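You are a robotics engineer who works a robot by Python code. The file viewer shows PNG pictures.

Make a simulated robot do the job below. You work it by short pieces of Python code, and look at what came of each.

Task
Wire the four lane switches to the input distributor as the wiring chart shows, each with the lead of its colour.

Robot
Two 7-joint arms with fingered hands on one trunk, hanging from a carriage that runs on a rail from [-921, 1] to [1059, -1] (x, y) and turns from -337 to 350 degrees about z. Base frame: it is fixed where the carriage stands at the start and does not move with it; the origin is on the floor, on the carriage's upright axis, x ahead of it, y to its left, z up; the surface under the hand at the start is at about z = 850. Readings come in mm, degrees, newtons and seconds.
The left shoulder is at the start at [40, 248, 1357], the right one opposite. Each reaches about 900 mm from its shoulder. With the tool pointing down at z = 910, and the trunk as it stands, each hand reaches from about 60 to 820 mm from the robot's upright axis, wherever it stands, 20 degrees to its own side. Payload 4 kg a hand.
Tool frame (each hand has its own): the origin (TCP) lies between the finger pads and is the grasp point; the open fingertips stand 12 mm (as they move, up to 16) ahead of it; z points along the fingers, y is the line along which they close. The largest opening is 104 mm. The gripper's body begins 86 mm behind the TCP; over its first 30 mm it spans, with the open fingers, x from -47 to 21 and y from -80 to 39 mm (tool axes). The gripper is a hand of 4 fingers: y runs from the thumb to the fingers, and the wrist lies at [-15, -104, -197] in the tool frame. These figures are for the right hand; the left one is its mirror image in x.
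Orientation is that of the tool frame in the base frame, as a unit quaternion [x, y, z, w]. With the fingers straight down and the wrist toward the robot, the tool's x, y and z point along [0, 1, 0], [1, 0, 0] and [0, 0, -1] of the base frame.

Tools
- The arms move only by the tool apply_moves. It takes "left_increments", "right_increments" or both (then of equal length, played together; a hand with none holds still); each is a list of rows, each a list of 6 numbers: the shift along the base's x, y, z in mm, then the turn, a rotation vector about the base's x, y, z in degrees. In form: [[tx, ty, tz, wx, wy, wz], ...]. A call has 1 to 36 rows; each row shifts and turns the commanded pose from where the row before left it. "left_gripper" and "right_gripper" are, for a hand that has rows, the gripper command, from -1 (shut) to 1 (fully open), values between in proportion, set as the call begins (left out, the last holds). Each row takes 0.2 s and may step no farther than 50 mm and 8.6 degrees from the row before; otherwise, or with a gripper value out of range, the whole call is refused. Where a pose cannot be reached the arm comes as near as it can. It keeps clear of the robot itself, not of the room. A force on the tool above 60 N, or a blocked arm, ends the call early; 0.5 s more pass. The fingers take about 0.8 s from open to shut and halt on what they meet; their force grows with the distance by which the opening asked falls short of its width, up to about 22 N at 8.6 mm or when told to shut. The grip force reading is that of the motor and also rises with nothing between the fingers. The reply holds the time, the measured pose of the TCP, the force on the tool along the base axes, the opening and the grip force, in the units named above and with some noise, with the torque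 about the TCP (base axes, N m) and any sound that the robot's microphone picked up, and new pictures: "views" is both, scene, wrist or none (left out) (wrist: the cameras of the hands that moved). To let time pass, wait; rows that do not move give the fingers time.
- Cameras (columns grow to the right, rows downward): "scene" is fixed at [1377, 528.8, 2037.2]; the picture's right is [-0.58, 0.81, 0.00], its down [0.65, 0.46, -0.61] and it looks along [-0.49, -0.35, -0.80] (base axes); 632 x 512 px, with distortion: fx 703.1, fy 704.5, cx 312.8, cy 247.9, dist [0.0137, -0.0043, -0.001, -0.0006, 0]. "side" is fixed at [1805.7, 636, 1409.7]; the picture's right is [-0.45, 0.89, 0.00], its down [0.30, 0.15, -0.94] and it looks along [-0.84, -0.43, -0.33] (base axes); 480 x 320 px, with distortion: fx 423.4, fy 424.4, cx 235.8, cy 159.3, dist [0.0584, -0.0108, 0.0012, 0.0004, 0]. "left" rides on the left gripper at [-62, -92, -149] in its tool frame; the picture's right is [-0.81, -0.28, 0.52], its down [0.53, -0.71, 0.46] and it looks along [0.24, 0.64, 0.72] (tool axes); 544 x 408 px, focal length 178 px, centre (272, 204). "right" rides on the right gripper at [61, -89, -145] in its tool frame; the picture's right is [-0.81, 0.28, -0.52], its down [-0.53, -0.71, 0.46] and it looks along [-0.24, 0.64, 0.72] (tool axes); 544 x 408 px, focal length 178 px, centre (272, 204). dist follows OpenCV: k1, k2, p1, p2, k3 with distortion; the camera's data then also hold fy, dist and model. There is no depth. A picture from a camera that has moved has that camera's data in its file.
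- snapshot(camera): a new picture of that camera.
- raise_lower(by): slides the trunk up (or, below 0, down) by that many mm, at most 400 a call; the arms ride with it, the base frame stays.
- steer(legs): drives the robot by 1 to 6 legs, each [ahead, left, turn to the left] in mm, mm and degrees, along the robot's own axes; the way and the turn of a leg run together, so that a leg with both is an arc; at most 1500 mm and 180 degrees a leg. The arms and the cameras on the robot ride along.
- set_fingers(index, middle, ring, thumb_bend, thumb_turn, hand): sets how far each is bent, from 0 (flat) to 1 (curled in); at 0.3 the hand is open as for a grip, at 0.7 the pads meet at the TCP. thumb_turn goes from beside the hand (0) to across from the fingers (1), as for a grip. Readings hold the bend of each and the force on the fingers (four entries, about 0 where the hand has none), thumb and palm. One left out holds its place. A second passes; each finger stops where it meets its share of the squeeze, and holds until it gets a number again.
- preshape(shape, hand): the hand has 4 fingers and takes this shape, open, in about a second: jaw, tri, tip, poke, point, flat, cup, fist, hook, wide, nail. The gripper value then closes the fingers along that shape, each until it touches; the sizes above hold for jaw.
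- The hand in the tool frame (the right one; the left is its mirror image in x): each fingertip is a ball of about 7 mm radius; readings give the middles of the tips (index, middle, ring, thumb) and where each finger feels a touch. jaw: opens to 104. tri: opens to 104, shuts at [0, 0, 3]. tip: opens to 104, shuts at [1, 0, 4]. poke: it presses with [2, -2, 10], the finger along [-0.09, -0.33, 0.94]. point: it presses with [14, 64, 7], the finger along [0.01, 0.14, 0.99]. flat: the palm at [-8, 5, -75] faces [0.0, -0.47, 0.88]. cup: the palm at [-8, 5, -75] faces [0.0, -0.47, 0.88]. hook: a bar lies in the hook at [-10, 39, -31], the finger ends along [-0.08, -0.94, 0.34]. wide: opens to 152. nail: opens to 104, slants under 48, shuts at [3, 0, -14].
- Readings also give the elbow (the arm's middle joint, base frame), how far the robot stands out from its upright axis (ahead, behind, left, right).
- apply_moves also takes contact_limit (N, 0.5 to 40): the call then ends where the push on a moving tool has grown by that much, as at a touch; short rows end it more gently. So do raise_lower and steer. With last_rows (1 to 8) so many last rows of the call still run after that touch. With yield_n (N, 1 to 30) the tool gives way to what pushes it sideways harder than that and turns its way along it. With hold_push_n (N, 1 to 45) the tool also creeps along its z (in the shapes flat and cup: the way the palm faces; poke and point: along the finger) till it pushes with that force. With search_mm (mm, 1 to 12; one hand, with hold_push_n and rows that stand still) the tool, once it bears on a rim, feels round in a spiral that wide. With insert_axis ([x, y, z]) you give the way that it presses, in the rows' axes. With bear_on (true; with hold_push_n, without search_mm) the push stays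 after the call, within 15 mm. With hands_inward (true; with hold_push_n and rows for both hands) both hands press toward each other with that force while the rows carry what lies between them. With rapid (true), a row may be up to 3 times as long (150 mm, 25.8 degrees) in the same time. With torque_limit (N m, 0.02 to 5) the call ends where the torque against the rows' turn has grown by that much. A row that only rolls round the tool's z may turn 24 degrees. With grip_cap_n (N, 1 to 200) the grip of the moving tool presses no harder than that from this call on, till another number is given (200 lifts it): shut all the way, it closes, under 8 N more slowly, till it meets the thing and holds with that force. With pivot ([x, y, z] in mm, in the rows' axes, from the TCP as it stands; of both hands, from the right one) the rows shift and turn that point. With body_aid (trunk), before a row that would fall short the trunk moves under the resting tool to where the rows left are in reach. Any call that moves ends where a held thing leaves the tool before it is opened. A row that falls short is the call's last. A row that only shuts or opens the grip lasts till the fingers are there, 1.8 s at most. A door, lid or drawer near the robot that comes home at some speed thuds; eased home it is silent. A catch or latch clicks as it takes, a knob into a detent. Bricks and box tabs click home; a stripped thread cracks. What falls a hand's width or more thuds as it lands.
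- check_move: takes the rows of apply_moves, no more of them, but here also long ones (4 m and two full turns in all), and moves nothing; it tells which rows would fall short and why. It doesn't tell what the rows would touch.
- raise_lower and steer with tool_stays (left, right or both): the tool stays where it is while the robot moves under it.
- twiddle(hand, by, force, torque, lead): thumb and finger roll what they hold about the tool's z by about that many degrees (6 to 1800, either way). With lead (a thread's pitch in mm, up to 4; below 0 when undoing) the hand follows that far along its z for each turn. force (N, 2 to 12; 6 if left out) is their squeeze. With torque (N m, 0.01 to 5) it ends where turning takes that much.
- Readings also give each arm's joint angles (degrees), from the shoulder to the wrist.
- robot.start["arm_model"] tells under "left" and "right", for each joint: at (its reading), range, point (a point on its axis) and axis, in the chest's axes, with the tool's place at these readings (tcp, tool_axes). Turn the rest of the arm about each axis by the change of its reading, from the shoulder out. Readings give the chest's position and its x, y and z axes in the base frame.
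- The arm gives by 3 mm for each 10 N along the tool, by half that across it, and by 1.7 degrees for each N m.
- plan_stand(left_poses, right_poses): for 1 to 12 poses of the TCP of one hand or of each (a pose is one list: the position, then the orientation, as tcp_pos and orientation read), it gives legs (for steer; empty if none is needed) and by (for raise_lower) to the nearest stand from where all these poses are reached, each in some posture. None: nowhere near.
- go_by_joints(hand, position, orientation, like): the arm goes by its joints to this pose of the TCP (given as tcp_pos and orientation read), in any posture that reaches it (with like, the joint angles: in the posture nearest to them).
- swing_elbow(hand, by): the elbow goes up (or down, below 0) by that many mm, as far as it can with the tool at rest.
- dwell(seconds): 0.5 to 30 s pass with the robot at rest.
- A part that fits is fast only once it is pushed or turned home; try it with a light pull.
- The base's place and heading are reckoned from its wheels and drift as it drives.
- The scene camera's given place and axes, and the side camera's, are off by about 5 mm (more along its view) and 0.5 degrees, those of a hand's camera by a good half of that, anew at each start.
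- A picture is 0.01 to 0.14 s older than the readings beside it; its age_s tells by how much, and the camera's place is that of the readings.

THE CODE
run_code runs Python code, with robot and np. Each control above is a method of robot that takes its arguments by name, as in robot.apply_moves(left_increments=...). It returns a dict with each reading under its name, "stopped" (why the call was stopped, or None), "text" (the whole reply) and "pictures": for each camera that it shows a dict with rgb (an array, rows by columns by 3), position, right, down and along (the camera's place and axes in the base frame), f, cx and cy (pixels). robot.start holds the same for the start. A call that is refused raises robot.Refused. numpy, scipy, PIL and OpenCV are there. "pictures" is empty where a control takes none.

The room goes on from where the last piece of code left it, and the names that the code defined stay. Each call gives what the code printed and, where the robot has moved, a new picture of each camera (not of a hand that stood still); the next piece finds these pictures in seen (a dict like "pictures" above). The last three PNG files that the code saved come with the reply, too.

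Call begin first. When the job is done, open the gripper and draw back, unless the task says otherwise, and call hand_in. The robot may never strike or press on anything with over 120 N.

Request:
begin()

```text
The code runs in /workdir/runs/start0.
clock: 0.0
left_tcp_pos: [521.0, 239.6, 1168.5]
left_orientation: [0.707, 0.707, 0.0, 0.001]
left_force: [0.3, -1.2, -0.1]
left_torque: [0.0, 0.01, -0.01]
left_width: 103.5
left_grasp_force: 0.1
left_shape: jaw
left_bend: [0.3, 0.3, 0.3, 0.3, 0.97]
left_finger forces: [0.1, 0.0, 0.0, 0.0, 0.0, 0.1]
left_fingertips: [[-6.8, 58.4, 2.9], [11.3, 58.6, 3.6], [28.5, 59.9, 0.2], [0.1, -59.2, 1.8]]
left_joint angles: [28.0, 23.0, -10.3, 123.0, 21.7, -108.0, 21.7]
left_elbow: [209.1, 370.4, 1104.8]
right_tcp_pos: [434.7, -149.7, 1145.0]
right_orientation: [0.708, 0.706, -0.001, 0.0]
right_force: [0.1, -0.7, 0.5]
right_torque: [0.0, 0.0, 0.03]
right_width: 103.6
right_grasp_force: 0.1
right_shape: jaw
right_bend: [0.3, 0.3, 0.3, 0.3, 0.97]
right_finger forces: [0.0, 0.0, 0.0, 0.0, 0.0, 0.0]
right_fingertips: [[6.4, 58.3, 2.5], [-11.4, 59.2, 4.4], [-28.9, 58.9, 0.1], [0.1, -59.7, 1.9]]
right_joint angles: [13.0, -3.5, -15.7, 137.7, -10.4, -114.9, 8.7]
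right_elbow: [142.3, -221.2, 1046.9]
trunk travel left (down, up): [-479.0, 284.0]
robot x, y, heading: [-1.5, -0.4, -0.1]
stands out: [598.0, 94.0, 441.0, 308.0]
chest position: [0.2, 0.0, 1357.0]
chest axes: [[1.0, 0.0, 0.0], [0.0, 1.0, 0.0], [0.0, 0.0, 1.0]]
at 0 s; pictures: scene, right, left, side
```

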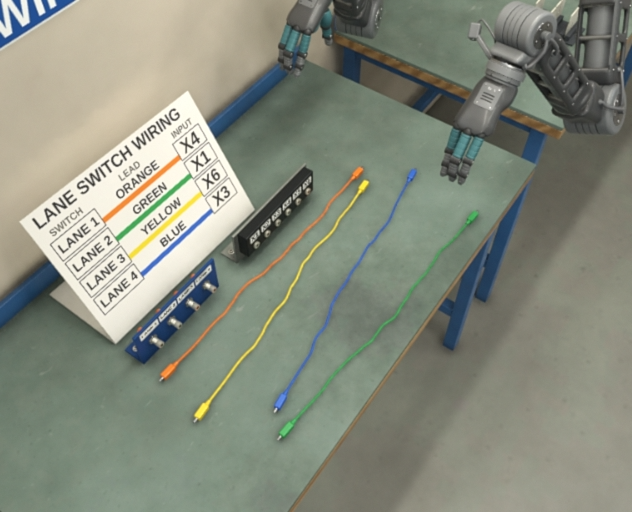

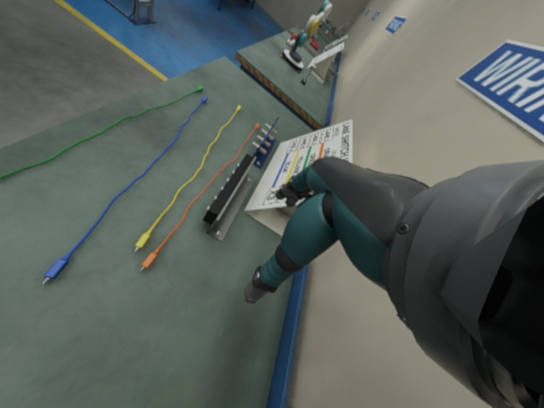

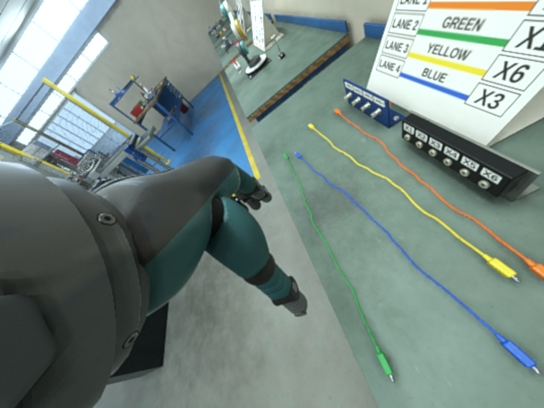

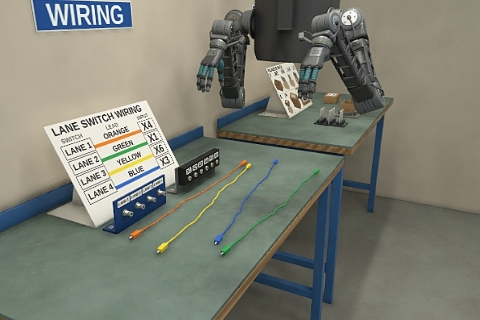

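```python
import numpy as np, cv2, json
from PIL import Image
print(robot.start.keys())
for k,v in robot.start['pictures'].items():
    print(k,{a:(b if a!='rgb' else b.shape) for a,b in v.items()})
print(robot.start['arm_model'])
def save(rgb,name,box=None,s=3):
    im=Image.fromarray(np.asarray(rgb).astype(np.uint8))
    if box: im=im.crop(box)
    im=im.resize((int(im.width*s),int(im.height*s)),Image.BICUBIC)
    im.save(name)
P=robot.start['pictures']
save(P['scene']['rgb'],'a.png',(100,140,340,380),5)
save(P['left']['rgb'],'b.png',(300,0,544,220),5)
save(P['side']['rgb'],'c.png',(40,90,340,270),4)
```

```text
dict_keys(['stopped', 'text', 'clock', 'left_tcp_pos', 'left_orientation', 'left_force', 'left_torque', 'left_width', 'left_grasp_force', 'left_shape', 'left_bend', 'left_finger forces', 'left_fingertips', 'left_joint angles', 'left_elbow', 'right_tcp_pos', 'right_orientation', 'right_force', 'right_torque', 'right_width', 'right_grasp_force', 'right_shape', 'right_bend', 'right_finger forces', 'right_fingertips', 'right_joint angles', 'right_elbow', 'trunk travel left (down, up)', 'robot x, y, heading', 'stands out', 'chest position', 'chest axes', 'pictures', 'arm_model'])
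scene {'position': array([1377. ,  528.8, 2037.2]), 'right': array([-0.5807,  0.8141,  0.    ]), 'down': array([ 0.6476,  0.462 , -0.6059]), 'along': array([-0.4933, -0.3519, -0.7955]), 'f': 703.1, 'cx': 312.8, 'cy': 247.9, 'fy': 704.5, 'dist': array([ 0.0137, -0.0043, -0.001 , -0.0006,  0.    ]), 'model': 'radial', 'age_s': 0.027, 'rgb': (512, 632, 3)}
right {'position': array([ 345.8,  -89.3, 1288.7]), 'right': array([ 0.2752, -0.8107,  0.5168]), 'down': array([-0.7138, -0.5324, -0.4551]), 'along': array([ 0.644 , -0.2436, -0.7252]), 'f': 178.2, 'cx': 272.0, 'cy': 204.0, 'age_s': 0.055, 'rgb': (408, 544, 3)}
left {'position': array([ 429. ,  177.9, 1316.6]), 'right': array([-0.2748, -0.8106, -0.517 ]), 'down': array([-0.713 ,  0.5325, -0.456 ]), 'along': array([ 0.645 ,  0.2434, -0.7244]), 'f': 178.2, 'cx': 272.0, 'cy': 204.0, 'age_s': 0.053, 'rgb': (408, 544, 3)}
side {'position': array([1805.7,  636. , 1409.7]), 'right': array([-0.4528,  0.8916,  0.    ]), 'down': array([ 0.2951,  0.1499, -0.9436]), 'along': array([-0.8414, -0.4273, -0.331 ]), 'f': 423.4, 'cx': 235.8, 'cy': 159.3, 'fy': 424.4, 'dist': array([ 0.0584, -0.0108,  0.0012,  0.0004,  0.    ]), 'model': 'radial', 'age_s': 0.031, 'rgb': (320, 480, 3)}
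{'left': {'at': [27.99, 23.04, -10.34, 123.02, 21.74, -107.96, 21.7], 'range': [[-66.0, 170.0], [-23.0, 147.0], [-147.0, 147.0], [2.0, 144.0], [-164.0, 164.0], [-115.0, 115.0], [-172.0, 172.0]], 'point': [[40.0, 176.5, 0.0], [40.0, 248.3, 0.0], [82.0, 286.4, -79.1], [207.9, 370.2, -251.4], [292.7, 337.9, -178.1], [417.1, 253.8, 7.8], [450.2, 253.8, -36.1]], 'axis': [[0.0, -1.0, 0.0], [0.883, 0.0, 0.4693], [-0.4319, -0.3914, 0.8126], [0.0222, -0.9053, -0.4242], [-0.5206, 0.3518, -0.7779], [-0.2955, -0.9291, -0.2224], [-0.6014, 0.0001, 0.7989]], 'slides': [False, False, False, False, False, False, False], 'tcp': [521.5, 238.8, -189.4], 'tool_axes': [[0.0001, 1.0, -0.0001], [1.0, -0.0001, -0.0005], [-0.0005, -0.0001, -1.0]]}, 'right': {'at': [13.01, -3.52, -15.74, 137.67, -10.45, -114.89, 8.67], 'range': [[-66.0, 170.0], [-23.0, 147.0], [-147.0, 147.0], [2.0, 144.0], [-164.0, 164.0], [-115.0, 115.0], [-172.0, 172.0]], 'point': [[40.0, -176.5, 0.0], [40.0, -248.3, 0.0], [61.9, -242.3, -94.6], [141.6, -220.0, -308.4], [219.6, -197.2, -224.7], [330.2, -164.4, -15.4], [363.3, -164.4, -59.3]], 'axis': [[0.0, -1.0, 0.0], [-0.9743, 0.0, -0.2251], [0.2246, 0.0614, -0.9725], [0.2777, -0.9607, 0.0034], [0.4629, 0.1369, 0.8758], [0.1204, -0.9885, 0.0909], [0.6018, -0.0001, -0.7986]], 'slides': [False, False, False, False, False, False, False], 'tcp': [434.7, -149.5, -212.6], 'tool_axes': [[0.0, 1.0, -0.0001], [1.0, 0.0, 0.0], [0.0, -0.0001, -1.0]]}}
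at 0 s; pictures: a.png, b.png, c.png
```

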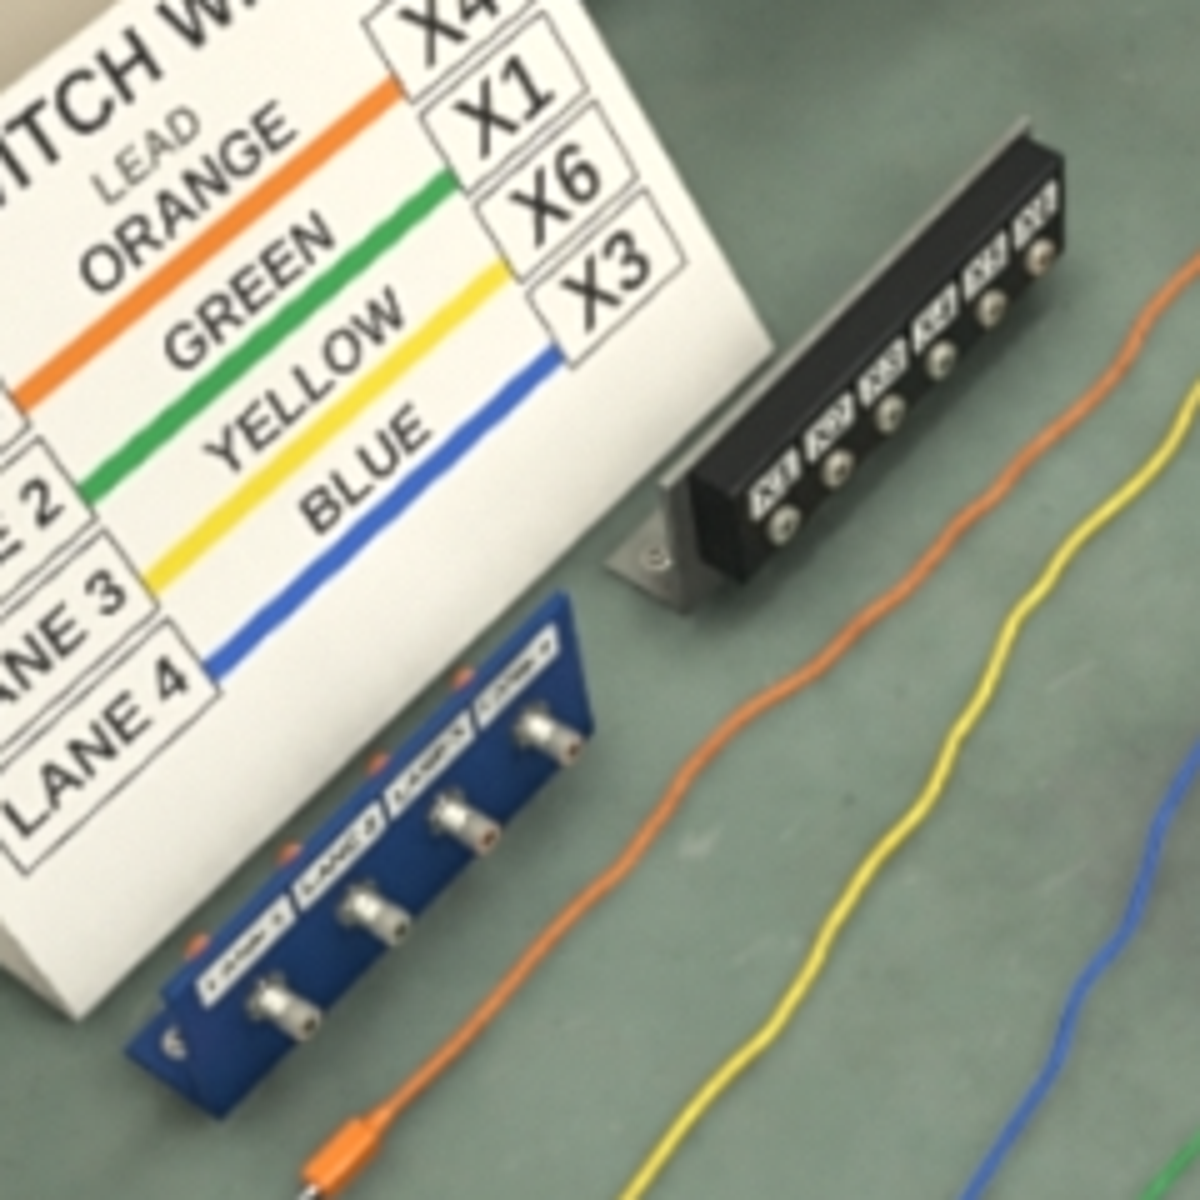

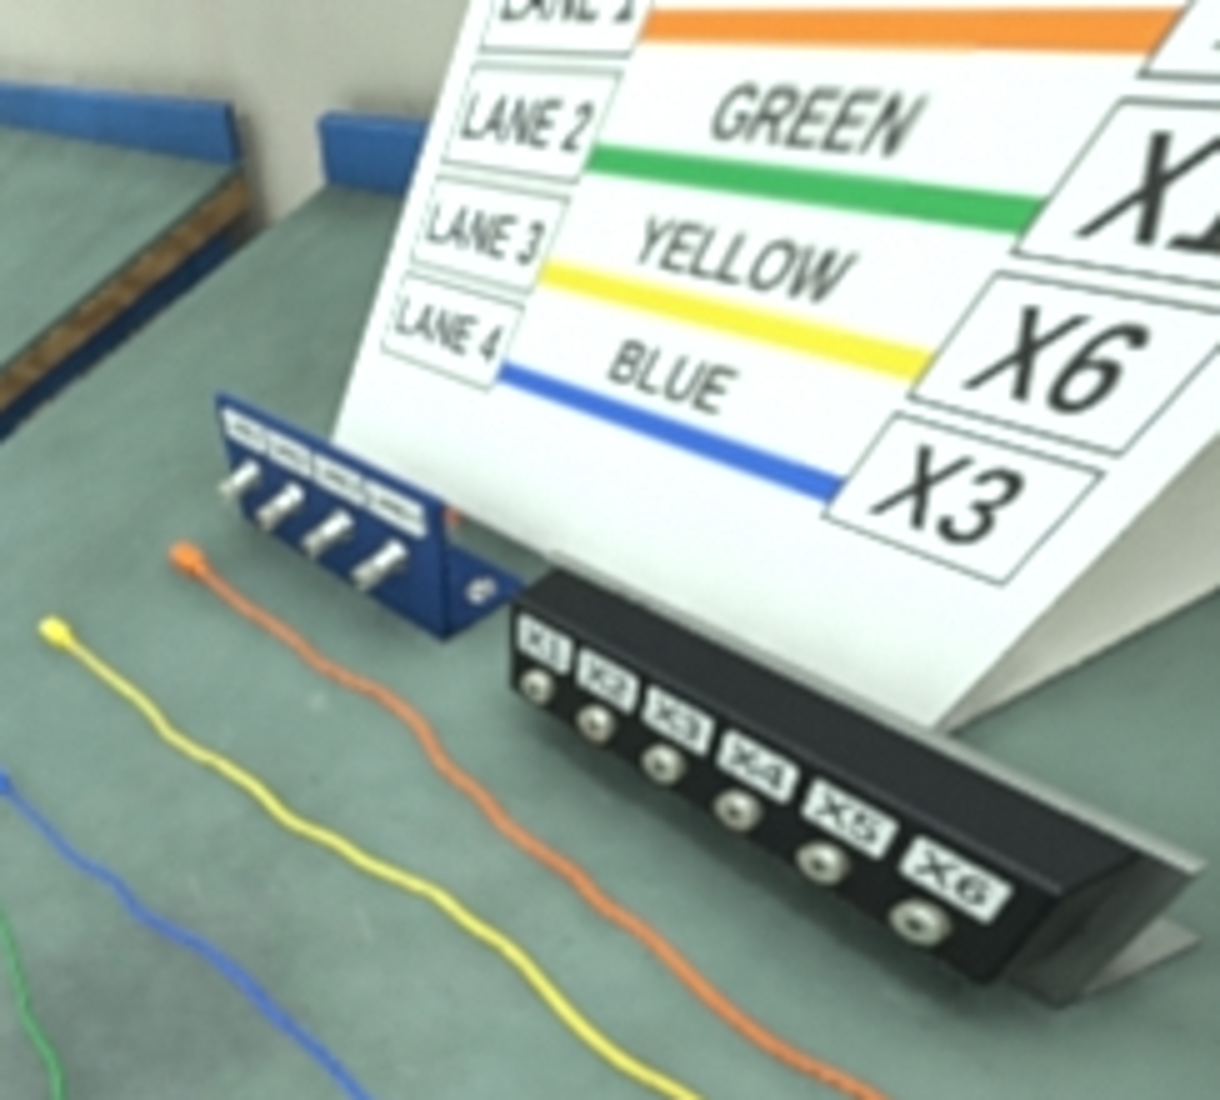

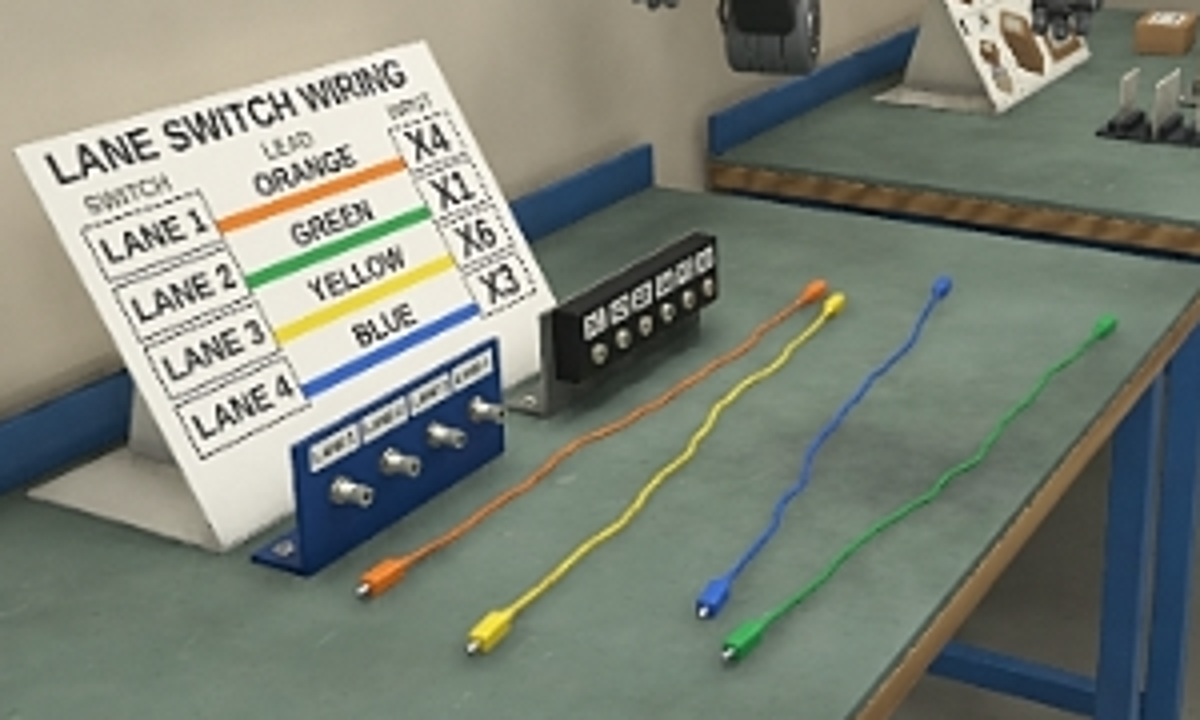

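```python
from scipy.spatial.transform import Rotation as Rot
from scipy.optimize import least_squares
def ray(c,u,v):
    K=np.array([[c['f'],0,c['cx']],[0,c.get('fy',c['f']),c['cy']],[0,0,1.]])
    d=np.array(c.get('dist',np.zeros(5)),float)
    x,y=cv2.undistortPoints(np.array([[[u,v]]],float),K,d)[0,0]
    r=x*np.array(c['right'])+y*np.array(c['down'])+np.array(c['along'])
    return np.array(c['position'],float), r/np.linalg.norm(r)
def proj(c,p):
    q=np.atleast_2d(np.array(p,float))-c['position']
    X=np.stack([q@c['right'],q@c['down'],q@c['along']],1)
    K=np.array([[c['f'],0,c['cx']],[0,c.get('fy',c['f']),c['cy']],[0,0,1.]])
    d=np.array(c.get('dist',np.zeros(5)),float)
    uv=cv2.projectPoints(X,np.zeros(3),np.zeros(3),K,d)[0][:,0]
    return uv[0] if np.ndim(p)==1 else uv
def onz(c,u,v,z):
    o,r=ray(c,u,v); return o+r*(z-o[2])/r[2]
def tri(obs):
    A=np.zeros((3,3));b=np.zeros(3);L=[]
    for c,u,v in obs:
        o,r=ray(c,u,v);M=np.eye(3)-np.outer(r,r);A+=M;b+=M@o;L.append((o,M))
    p=np.linalg.solve(A,b)
    return p,[float(np.linalg.norm(M@(p-o)).round(1)) for o,M in L]
np.set_printoptions(precision=1,suppress=True,linewidth=160)
def px(box,s,u,v): return (box[0]+(u+.5)/s-.5, box[1]+(v+.5)/s-.5)
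S=lambda u,v:(P['scene'],*px((100,140),5,u,v))
Lf=lambda u,v:(P['left'],*px((300,0),5,u,v))
Sd=lambda u,v:(P['side'],*px((40,90),4,u,v))
for n,o in dict(X1=[S(785,525),Lf(536,686),Sd(601,354)],X2=[S(839,468),Lf(594,721),Sd(625,339)],X3=[S(892,413),Lf(661,763),Sd(647,325)],X4=[S(942,360),Lf(737,809),Sd(670,312)],X5=[S(992,309),Lf(820,862),Sd(690,299)],X6=[S(1042,257),Lf(917,922),Sd(710,287)],
  L1=[S(309,1025),Lf(228,492),Sd(367,496)],L2=[S(399,932),Lf(268,518),Sd(415,467)],L3=[S(488,839),Lf(314,546),Sd(461,440)],L4=[S(572,750),Lf(364,577),Sd(501,415)]).items():
    print(n,*tri(o))
for n,(u,v) in dict(o1=(168,372),y1=(202,411),b1=(280,401),g1=(287,429),o2=(357,174),y2=(362,187),b2=(411,175),g2=(472,217)).items():
    print(n,onz(P['scene'],u,v,856))
for n,(u,v) in dict(c1=(307,62),c2=(535,165),e=(290,511),chart1=(115,343),chart2=(254,210)).items():
    print(n,onz(P['scene'],u,v,850))
save(P['scene']['rgb'],'a.png',(140,340,320,460),6)
save(P['left']['rgb'],'b.png',(360,230,544,408),6)
save(P['right']['rgb'],'c.png',(30,80,300,300),4)
```

```text
X1 [736.7 -71.8 901.9] [3.8, 2.1, 3.3]
X2 [701.1 -71.5 902.6] [3.8, 2.2, 3.4]
X3 [664.7 -71.9 902.1] [3.8, 1.9, 3.2]
X4 [628.5 -72.1 901.6] [3.1, 2.0, 2.8]
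X5 [592.9 -72.2 901.3] [3.0, 1.6, 2.4]
X6 [556.5 -72.3 901. ] [3.3, 1.7, 2.6]
L1 [1019.7  -72.4  902. ] [4.4, 3.1, 3.8]
L2 [970.5 -72.1 901.7] [4.0, 2.7, 3.4]
L3 [920.1 -72.  901.6] [3.8, 3.0, 3.4]
L4 [871.  -72.2 901.6] [4.2, 2.8, 3.7]
o1 [1036.8  -44.7  856. ]
y1 [1058.9   57.8  856. ]
b1 [962.3 160.  856. ]
g1 [997.5 202.2 856. ]
o2 [412.5 -34.7 856. ]
y2 [439.4  -3.5 856. ]
b2 [343.3  67.8 856. ]
g2 [373.8 240.2 856. ]
c1 [ 146.4 -367.9  850. ]
c2 [143.5 284.3 850. ]
e [1106.4  289.6  850. ]
chart1 [1048.4 -172.6  850. ]
chart2 [ 630.7 -163.4  850. ]
at 0 s; pictures: a.png, b.png, c.png
```

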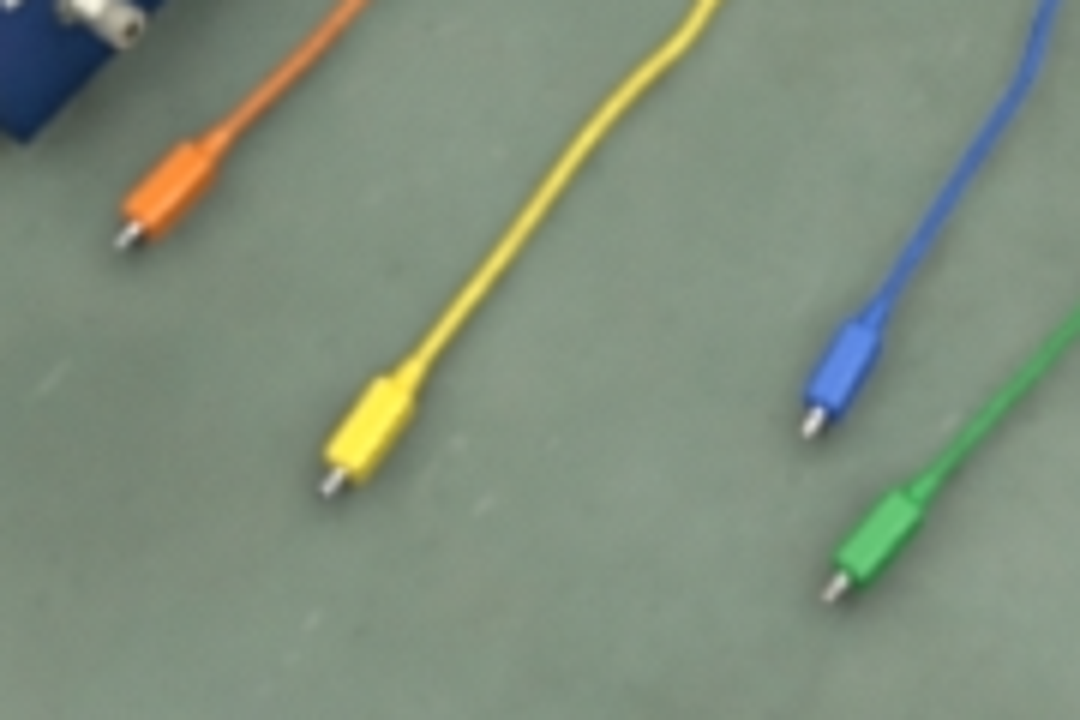

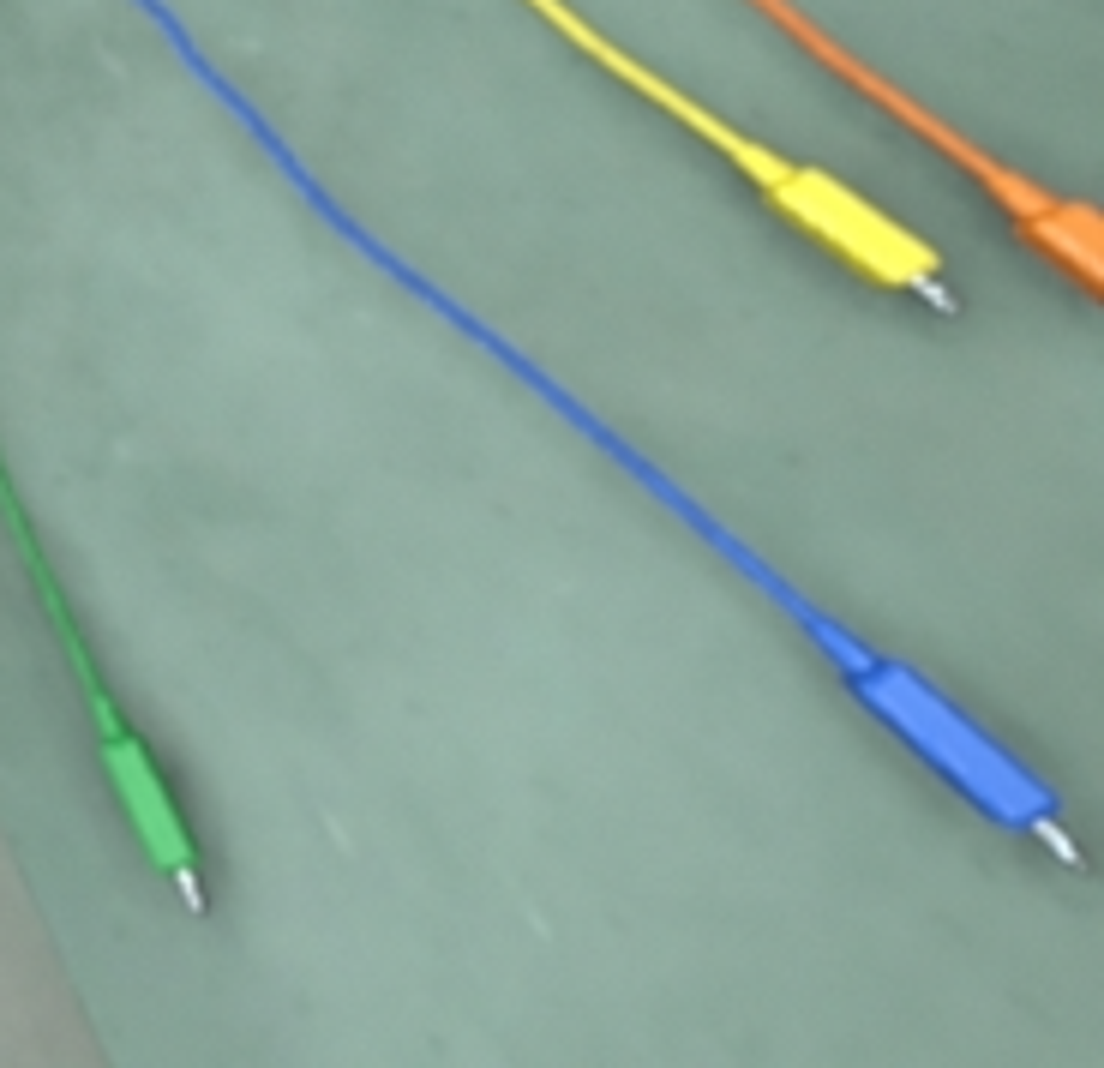

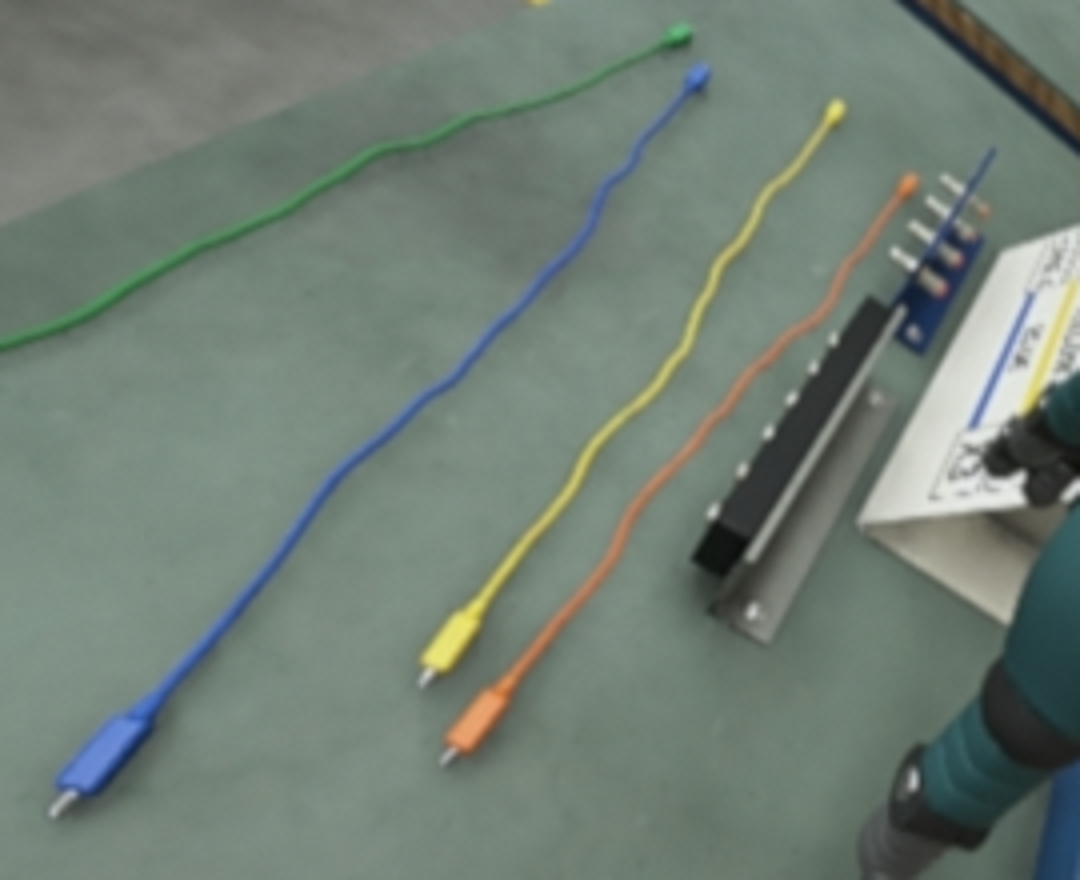

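```python
st={'r':robot.start}
def upd(r):
    st['r']=r; return r
def pose(h='left',r=None):
    r=r or st['r']
    return np.array(r[h+'_tcp_pos'],float),Rot.from_quat(r[h+'_orientation'])
def show(r=None,h='left'):
    r=r or st['r']
    print('t',r['clock'],'stop',r['stopped'],'pos',r[h+'_tcp_pos'],'q',np.round(r[h+'_orientation'],3).tolist(),'F',r[h+'_force'],'w',r[h+'_width'],'gf',r[h+'_grasp_force'])
for sh in ['tri','tip','nail','jaw']:
    r=upd(robot.preshape(shape=sh,hand='left'))
    print(sh,'open',r['left_fingertips'],r['left_bend'],r['left_width'])
    for g in [-0.4,-0.72]:
        r=upd(robot.apply_moves(left_increments=[[0]*6]*4,left_gripper=g,views='wrist'))
        print(sh,g,np.array(r['left_fingertips']).tolist(),r['left_bend'],r['left_width'])
    if sh!='tip': save(r['pictures']['left']['rgb'],sh+'.png',None,2)
print(r['text'])
```

```text
tri open [[-9.0, 58.0, 2.9], [9.5, 59.3, 3.8], [24.9, -8.1, -50.6], [0.1, -59.2, 1.8]] [0.31, 0.3, 0.93, 0.3, 0.97] 102.1
tri -0.4 [[-9.2, 22.4, 4.2], [9.1, 23.4, 3.6], [24.5, -7.1, -54.9], [0.7, -23.8, 2.9]] [0.58, 0.58, 0.95, 0.58, 1.0] 31.5
tri -0.72 [[-9.1, 13.8, 3.9], [8.6, 14.7, 4.0], [24.5, -7.1, -54.9], [-0.1, -15.2, 3.1]] [0.65, 0.65, 0.95, 0.66, 1.0] 12.7
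tip open [[-1.7, 58.1, 3.2], [10.1, -3.9, -43.8], [24.5, -7.1, -54.9], [-1.5, -58.4, 1.8]] [0.3, 0.91, 0.95, 0.34, 0.98] 97.2
tip -0.4 [[0.0, 22.7, 4.2], [9.1, -4.8, -48.4], [24.5, -7.1, -54.9], [0.3, -23.1, 2.4]] [0.57, 0.93, 0.95, 0.58, 1.0] 30.7
tip -0.72 [[-0.9, 14.3, 3.7], [9.1, -4.4, -47.7], [24.5, -7.1, -54.9], [0.2, -15.2, 3.4]] [0.64, 0.93, 0.95, 0.65, 1.0] 13.3
nail open [[0.7, 57.4, 2.8], [9.1, -4.4, -47.7], [24.5, -7.1, -54.9], [-0.8, -58.9, 1.6]] [0.32, 0.93, 0.95, 0.33, 0.97] 97.5
nail -0.4 [[-1.4, 22.7, -13.2], [9.1, -4.4, -47.7], [24.5, -7.1, -54.9], [-2.1, -24.1, -15.0]] [0.7, 0.93, 0.95, 0.5, 1.0] 30.6
nail -0.72 [[-2.7, 13.8, -14.2], [9.3, -3.8, -47.6], [24.6, -7.0, -55.7], [-2.6, -14.7, -15.6]] [0.73, 0.93, 0.96, 0.5, 1.0] 13.7
jaw open [[-6.1, 57.6, 3.3], [11.7, 53.9, 3.8], [28.1, 53.8, 1.5], [-0.9, -57.3, 2.2]] [0.31, 0.34, 0.34, 0.33, 0.97] 95.5
jaw -0.4 [[-6.7, 22.3, 4.0], [11.1, 22.8, 3.5], [27.5, 23.3, 1.5], [0.2, -23.7, 3.3]] [0.58, 0.58, 0.58, 0.57, 1.0] 32.8
jaw -0.72 [[-6.0, 13.4, 4.1], [11.3, 15.5, 4.0], [28.8, 14.9, 1.1], [-0.2, -14.8, 2.9]] [0.64, 0.64, 0.64, 0.65, 1.0] 13.7
clock: 19.6
left_tcp_pos: [521.0, 239.6, 1168.5]
left_orientation: [0.707, 0.707, 0.0, 0.001]
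left_force: [0.2, -0.4, -1.0]
left_mean force: [-0.12, -0.06, 0.15]
left_torque: [-0.04, -0.01, -0.02]
left_width: 13.7
left_grasp_force: 0.1
left_shape: jaw
left_bend: [0.64, 0.64, 0.64, 0.65, 1.0]
left_finger forces: [0.1, 0.0, 0.0, 0.1, 0.1, 0.0]
left_fingertips: [[-6.0, 13.4, 4.1], [11.3, 15.5, 4.0], [28.8, 14.9, 1.1], [-0.2, -14.8, 2.9]]
left_joint angles: [28.0, 23.0, -10.3, 123.0, 21.7, -108.0, 21.7]
left_elbow: [209.1, 370.4, 1104.8]
right_tcp_pos: [434.7, -149.7, 1145.0]
right_orientation: [0.708, 0.706, -0.001, 0.0]
right_force: [1.1, -0.2, 0.5]
right_mean force: [0.1, -0.02, 0.18]
right_torque: [-0.01, 0.0, -0.03]
right_width: 103.6
right_grasp_force: 0.0
right_shape: jaw
right_bend: [0.3, 0.3, 0.3, 0.3, 0.97]
right_finger forces: [0.1, 0.1, 0.1, 0.0, 0.1, 0.0]
right_fingertips: [[6.4, 58.3, 2.5], [-11.4, 59.2, 4.4], [-28.9, 58.9, 0.1], [0.1, -59.7, 1.9]]
right_joint angles: [13.0, -3.5, -15.7, 137.7, -10.4, -114.9, 8.7]
right_elbow: [142.3, -221.2, 1046.9]
left joints allow a turn about the tool's z of: [210.0, -20.0]
trunk travel left (down, up): [-479.0, 284.0]
robot x, y, heading: [-1.5, -0.4, -0.1]
stands out: [575.0, 94.0, 441.0, 308.0]
chest position: [0.2, 0.0, 1357.0]
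chest axes: [[1.0, 0.0, 0.0], [0.0, 1.0, 0.0], [0.0, 0.0, 1.0]]
at 20 s; pictures: scene, left, side, tri.png, nail.png, jaw.png
```

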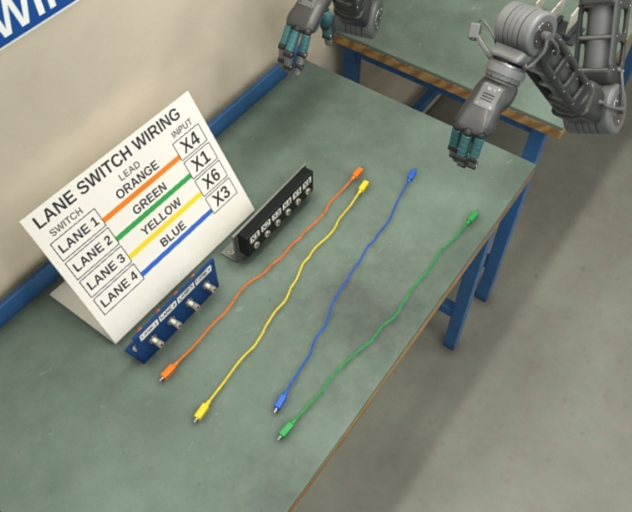

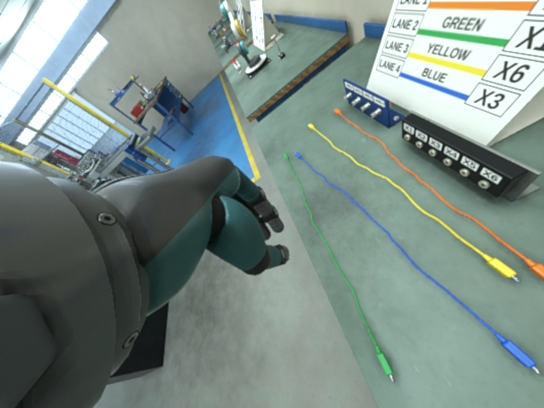

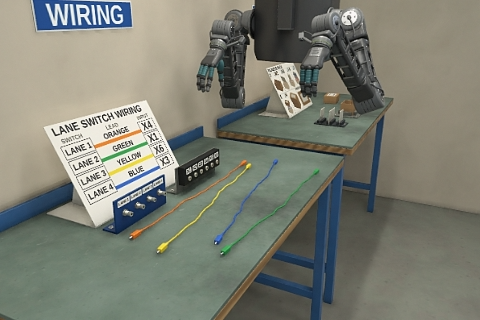

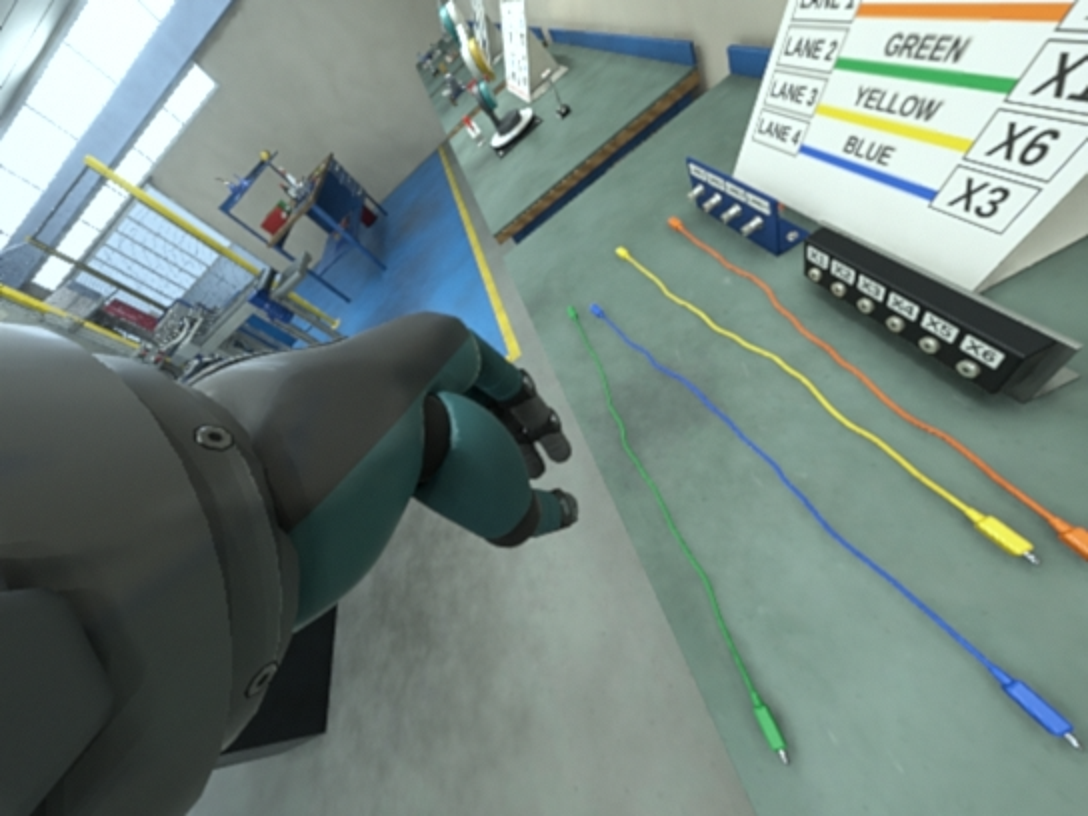

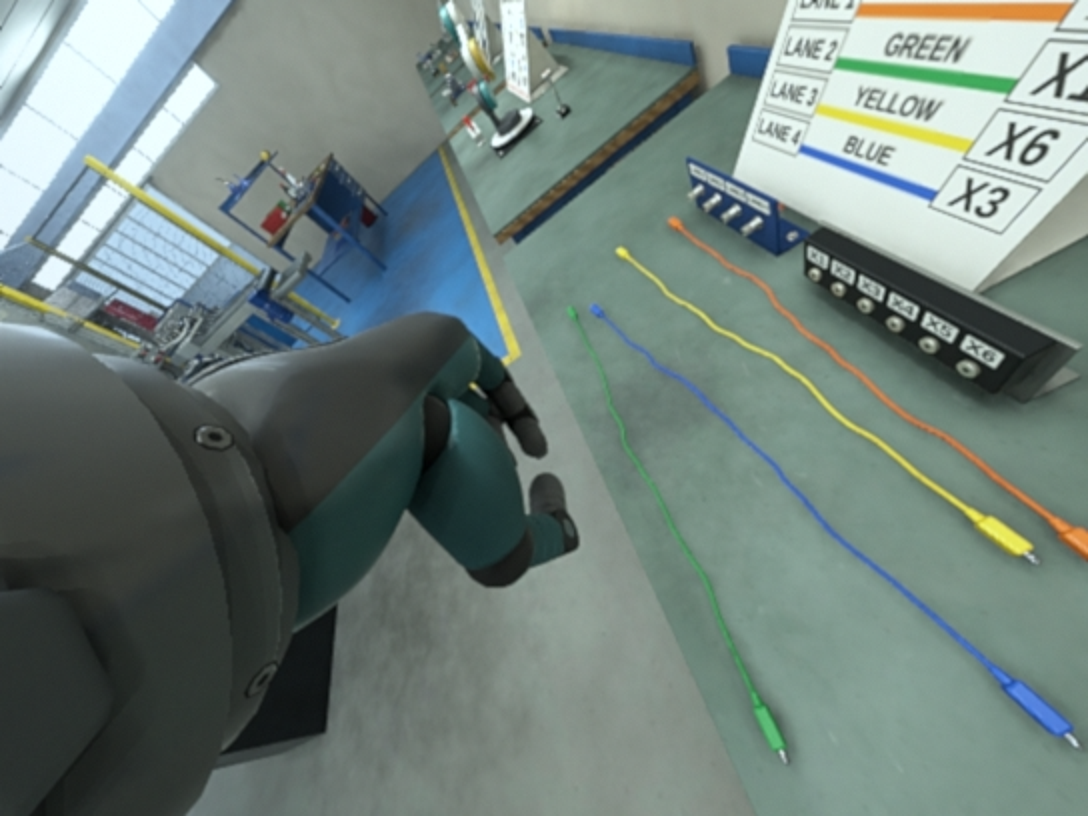

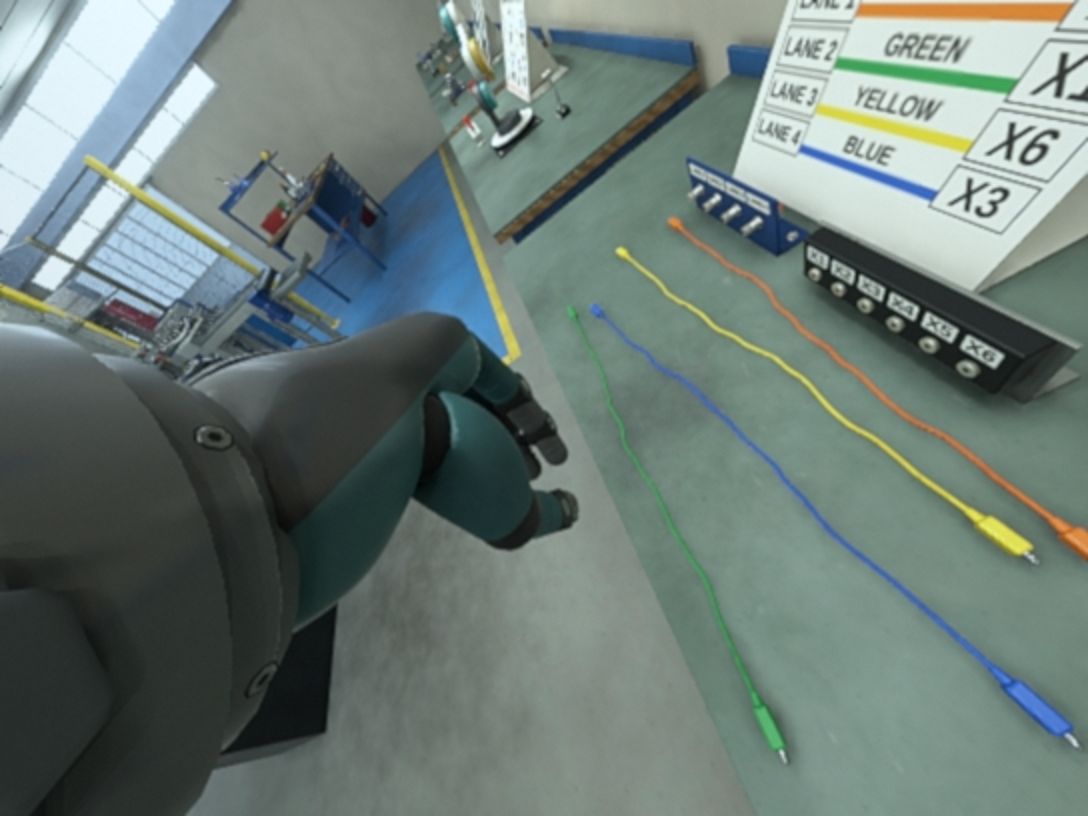

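```python
R0=Rot.from_matrix(np.array([[0,1,0],[1,0,0],[0,0,-1.]]).T)
def Ry(yaw,pitch=0,roll=0):
    # yaw about base z; pitch about tool y; roll about tool x
    return Rot.from_euler('z',yaw,degrees=True)*R0*Rot.from_euler('yx',[pitch,roll],degrees=True)
def rows_to(p0,Ra,p1,Rb,step=40,astep=7,nmin=1):
    dp=np.array(p1,float)-p0; rv=np.degrees((Rb*Ra.inv()).as_rotvec())
    n=int(max(nmin,np.ceil(np.linalg.norm(dp)/step),np.ceil(np.linalg.norm(rv)/astep)))
    return [list(np.r_[dp,rv]/n)]*n
def goto(p,R=None,h='left',step=40,astep=7,still=0,views='wrist',grip=None,**kw):
    p0,Ra=pose(h)
    rows=rows_to(p0,Ra,p,R if R is not None else Ra,step,astep)+[[0]*6]*still
    while rows:
        part,rows=rows[:36],rows[36:]
        a={h+'_increments':[[float(x) for x in q] for q in part]}
        if grip is not None: a[h+'_gripper']=grip
        if views and not rows: a['views']=views
        r=upd(robot.apply_moves(**a,**kw))
        if r['stopped']: print('STOPPED',r['stopped']); break
    return r
def chk(way,h='left'):
    p0,Ra=pose(h); rows=[]
    for p,R in way:
        rows+=rows_to(p0,Ra,p,R,400,45); p0,Ra=np.array(p,float),R
    r=robot.check_move(**{h+'_increments':[[float(x) for x in q] for q in rows]})
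    print(r['text'] if isinstance(r,dict) else r)
print('chart top',tri([(P['scene'],188,91),(P['side'],146,100)]),tri([(P['scene'],20,221),(P['side'],44,127)]))
print('dist top',tri([S(1027,120),Lf(1203,865)]),tri([S(1062,157),Lf(1058,893),Sd(718,236)]),tri([S(732,493),Lf(512,603),Sd(577,312)]))
print('lane top',tri([S(566,592),Lf(441,502),Sd(498,339)]),tri([S(165,993),Lf(219,396),Sd(296,445)]))
chk([((300,-260,1150),Ry(0))],'right')
chk([((412,-35,950),Ry(-90)),((412,-35,860),Ry(-90)),((412,-35,950),Ry(-90)),((628,0,930),Ry(0)),((628,-55,902),Ry(0)),((556,-55,902),Ry(0)),((737,-55,902),Ry(0))])
chk([((343,68,950),Ry(-90)),((343,68,860),Ry(-90)),((374,240,860),Ry(-90))])
```

```text
chart top (array([ 629.1, -313. , 1111.1]), [2.6, 2.6]) (array([1046.9, -322. , 1111.2]), [3.0, 3.0])
dist top (array([ 522.7, -101.9,  943.3]), [0.9, 0.9]) (array([533.1, -77.3, 941.1]), [2.2, 1.3, 1.8]) (array([758.2, -77. , 941.9]), [2.9, 2.0, 2.9])
lane top (array([836.7, -97.2, 946.1]), [4.2, 2.8, 4.1]) (array([1053.3,  -97.5,  946.6]), [3.2, 1.5, 3.0])
right hand would fall short: row 1 (row 1: joint 4, 6 at its end (1 is at the shoulder); short by 139.0 mm and 0.0 degrees; the last pose is in reach with the trunk moved by -250.0 mm; with body_aid the robot looks for a place from which the rows are in reach)
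right fingertips at the last pose, as now bent (base frame): [[358.0, -254.0, 1147.0], [359.0, -271.0, 1146.0], [359.0, -288.0, 1150.0], [241.0, -260.0, 1147.0]]
left hand would fall short: row 10 (row 10: the arm is stretched; short by 34.0 mm and 0.0 degrees; the last pose is in reach with the trunk moved by -100.0 mm; with body_aid the robot looks for a place from which the rows are in reach)
left fingertips at the last pose, as now bent (base frame): [[752.0, -62.0, 897.0], [753.0, -45.0, 897.0], [753.0, -28.0, 900.0], [723.0, -56.0, 898.0]]
every row is in reach
left fingertips at the last pose, as now bent (base frame): [[369.0, 225.0, 855.0], [386.0, 224.0, 855.0], [403.0, 224.0, 858.0], [375.0, 254.0, 856.0]]
at 20 s; pictures: scene, side
```

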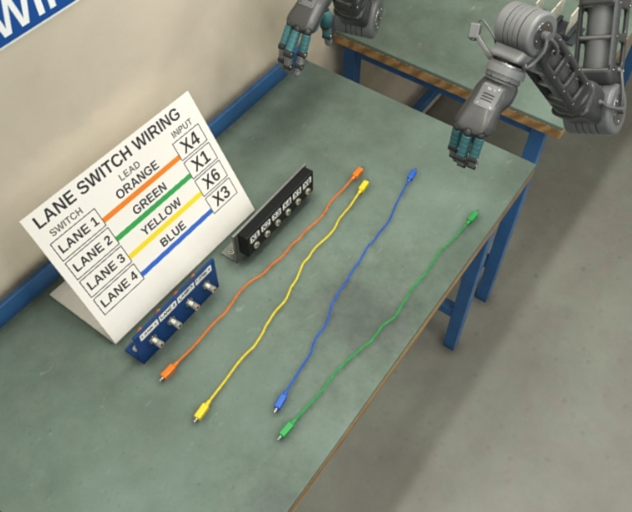

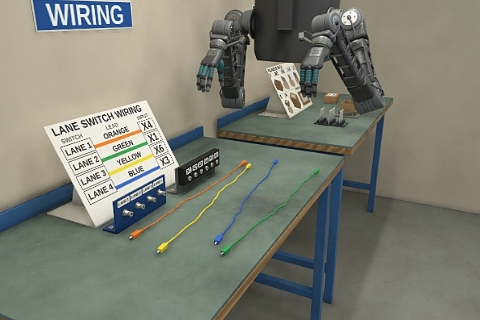

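```python
Rp=Rot.from_euler('y',-60,degrees=True)*R0
chk([((620,-240,1420),Rp)],'right')
def PQ(p,R): return [float(x) for x in p]+[float(x) for x in R.as_quat()]
A=[PQ((412,-35,858),Ry(-90)),PQ((343,68,858),Ry(-100)),PQ((374,240,858),Ry(-90)),PQ((556,-60,902),Ry(0)),PQ((737,-70,902),Ry(0)),PQ((750,-70,890),Ry(0))]
B=[PQ((1037,-45,858),Ry(90)),PQ((1059,58,858),Ry(100)),PQ((962,160,858),Ry(80)),PQ((997,202,858),Ry(100)),PQ((871,-70,902),Ry(0)),PQ((1020,-70,902),Ry(0))]
for L in (A,B):
    r=robot.plan_stand(left_poses=L); print(r['text'] if 'text' in r else r)
```

```text
every row is in reach
right fingertips at the last pose, as now bent (base frame): [[652.0, -234.0, 1468.0], [653.0, -251.0, 1469.0], [650.0, -268.0, 1471.0], [592.0, -240.0, 1367.0]]
legs: [[225.7, -0.2, 0.0]]
by: 0.0
legs: [[450.7, -0.3, 0.0], [0.0, 0.0, -30.0]]
by: -200.0
at 20 s; pictures: scene, side
```

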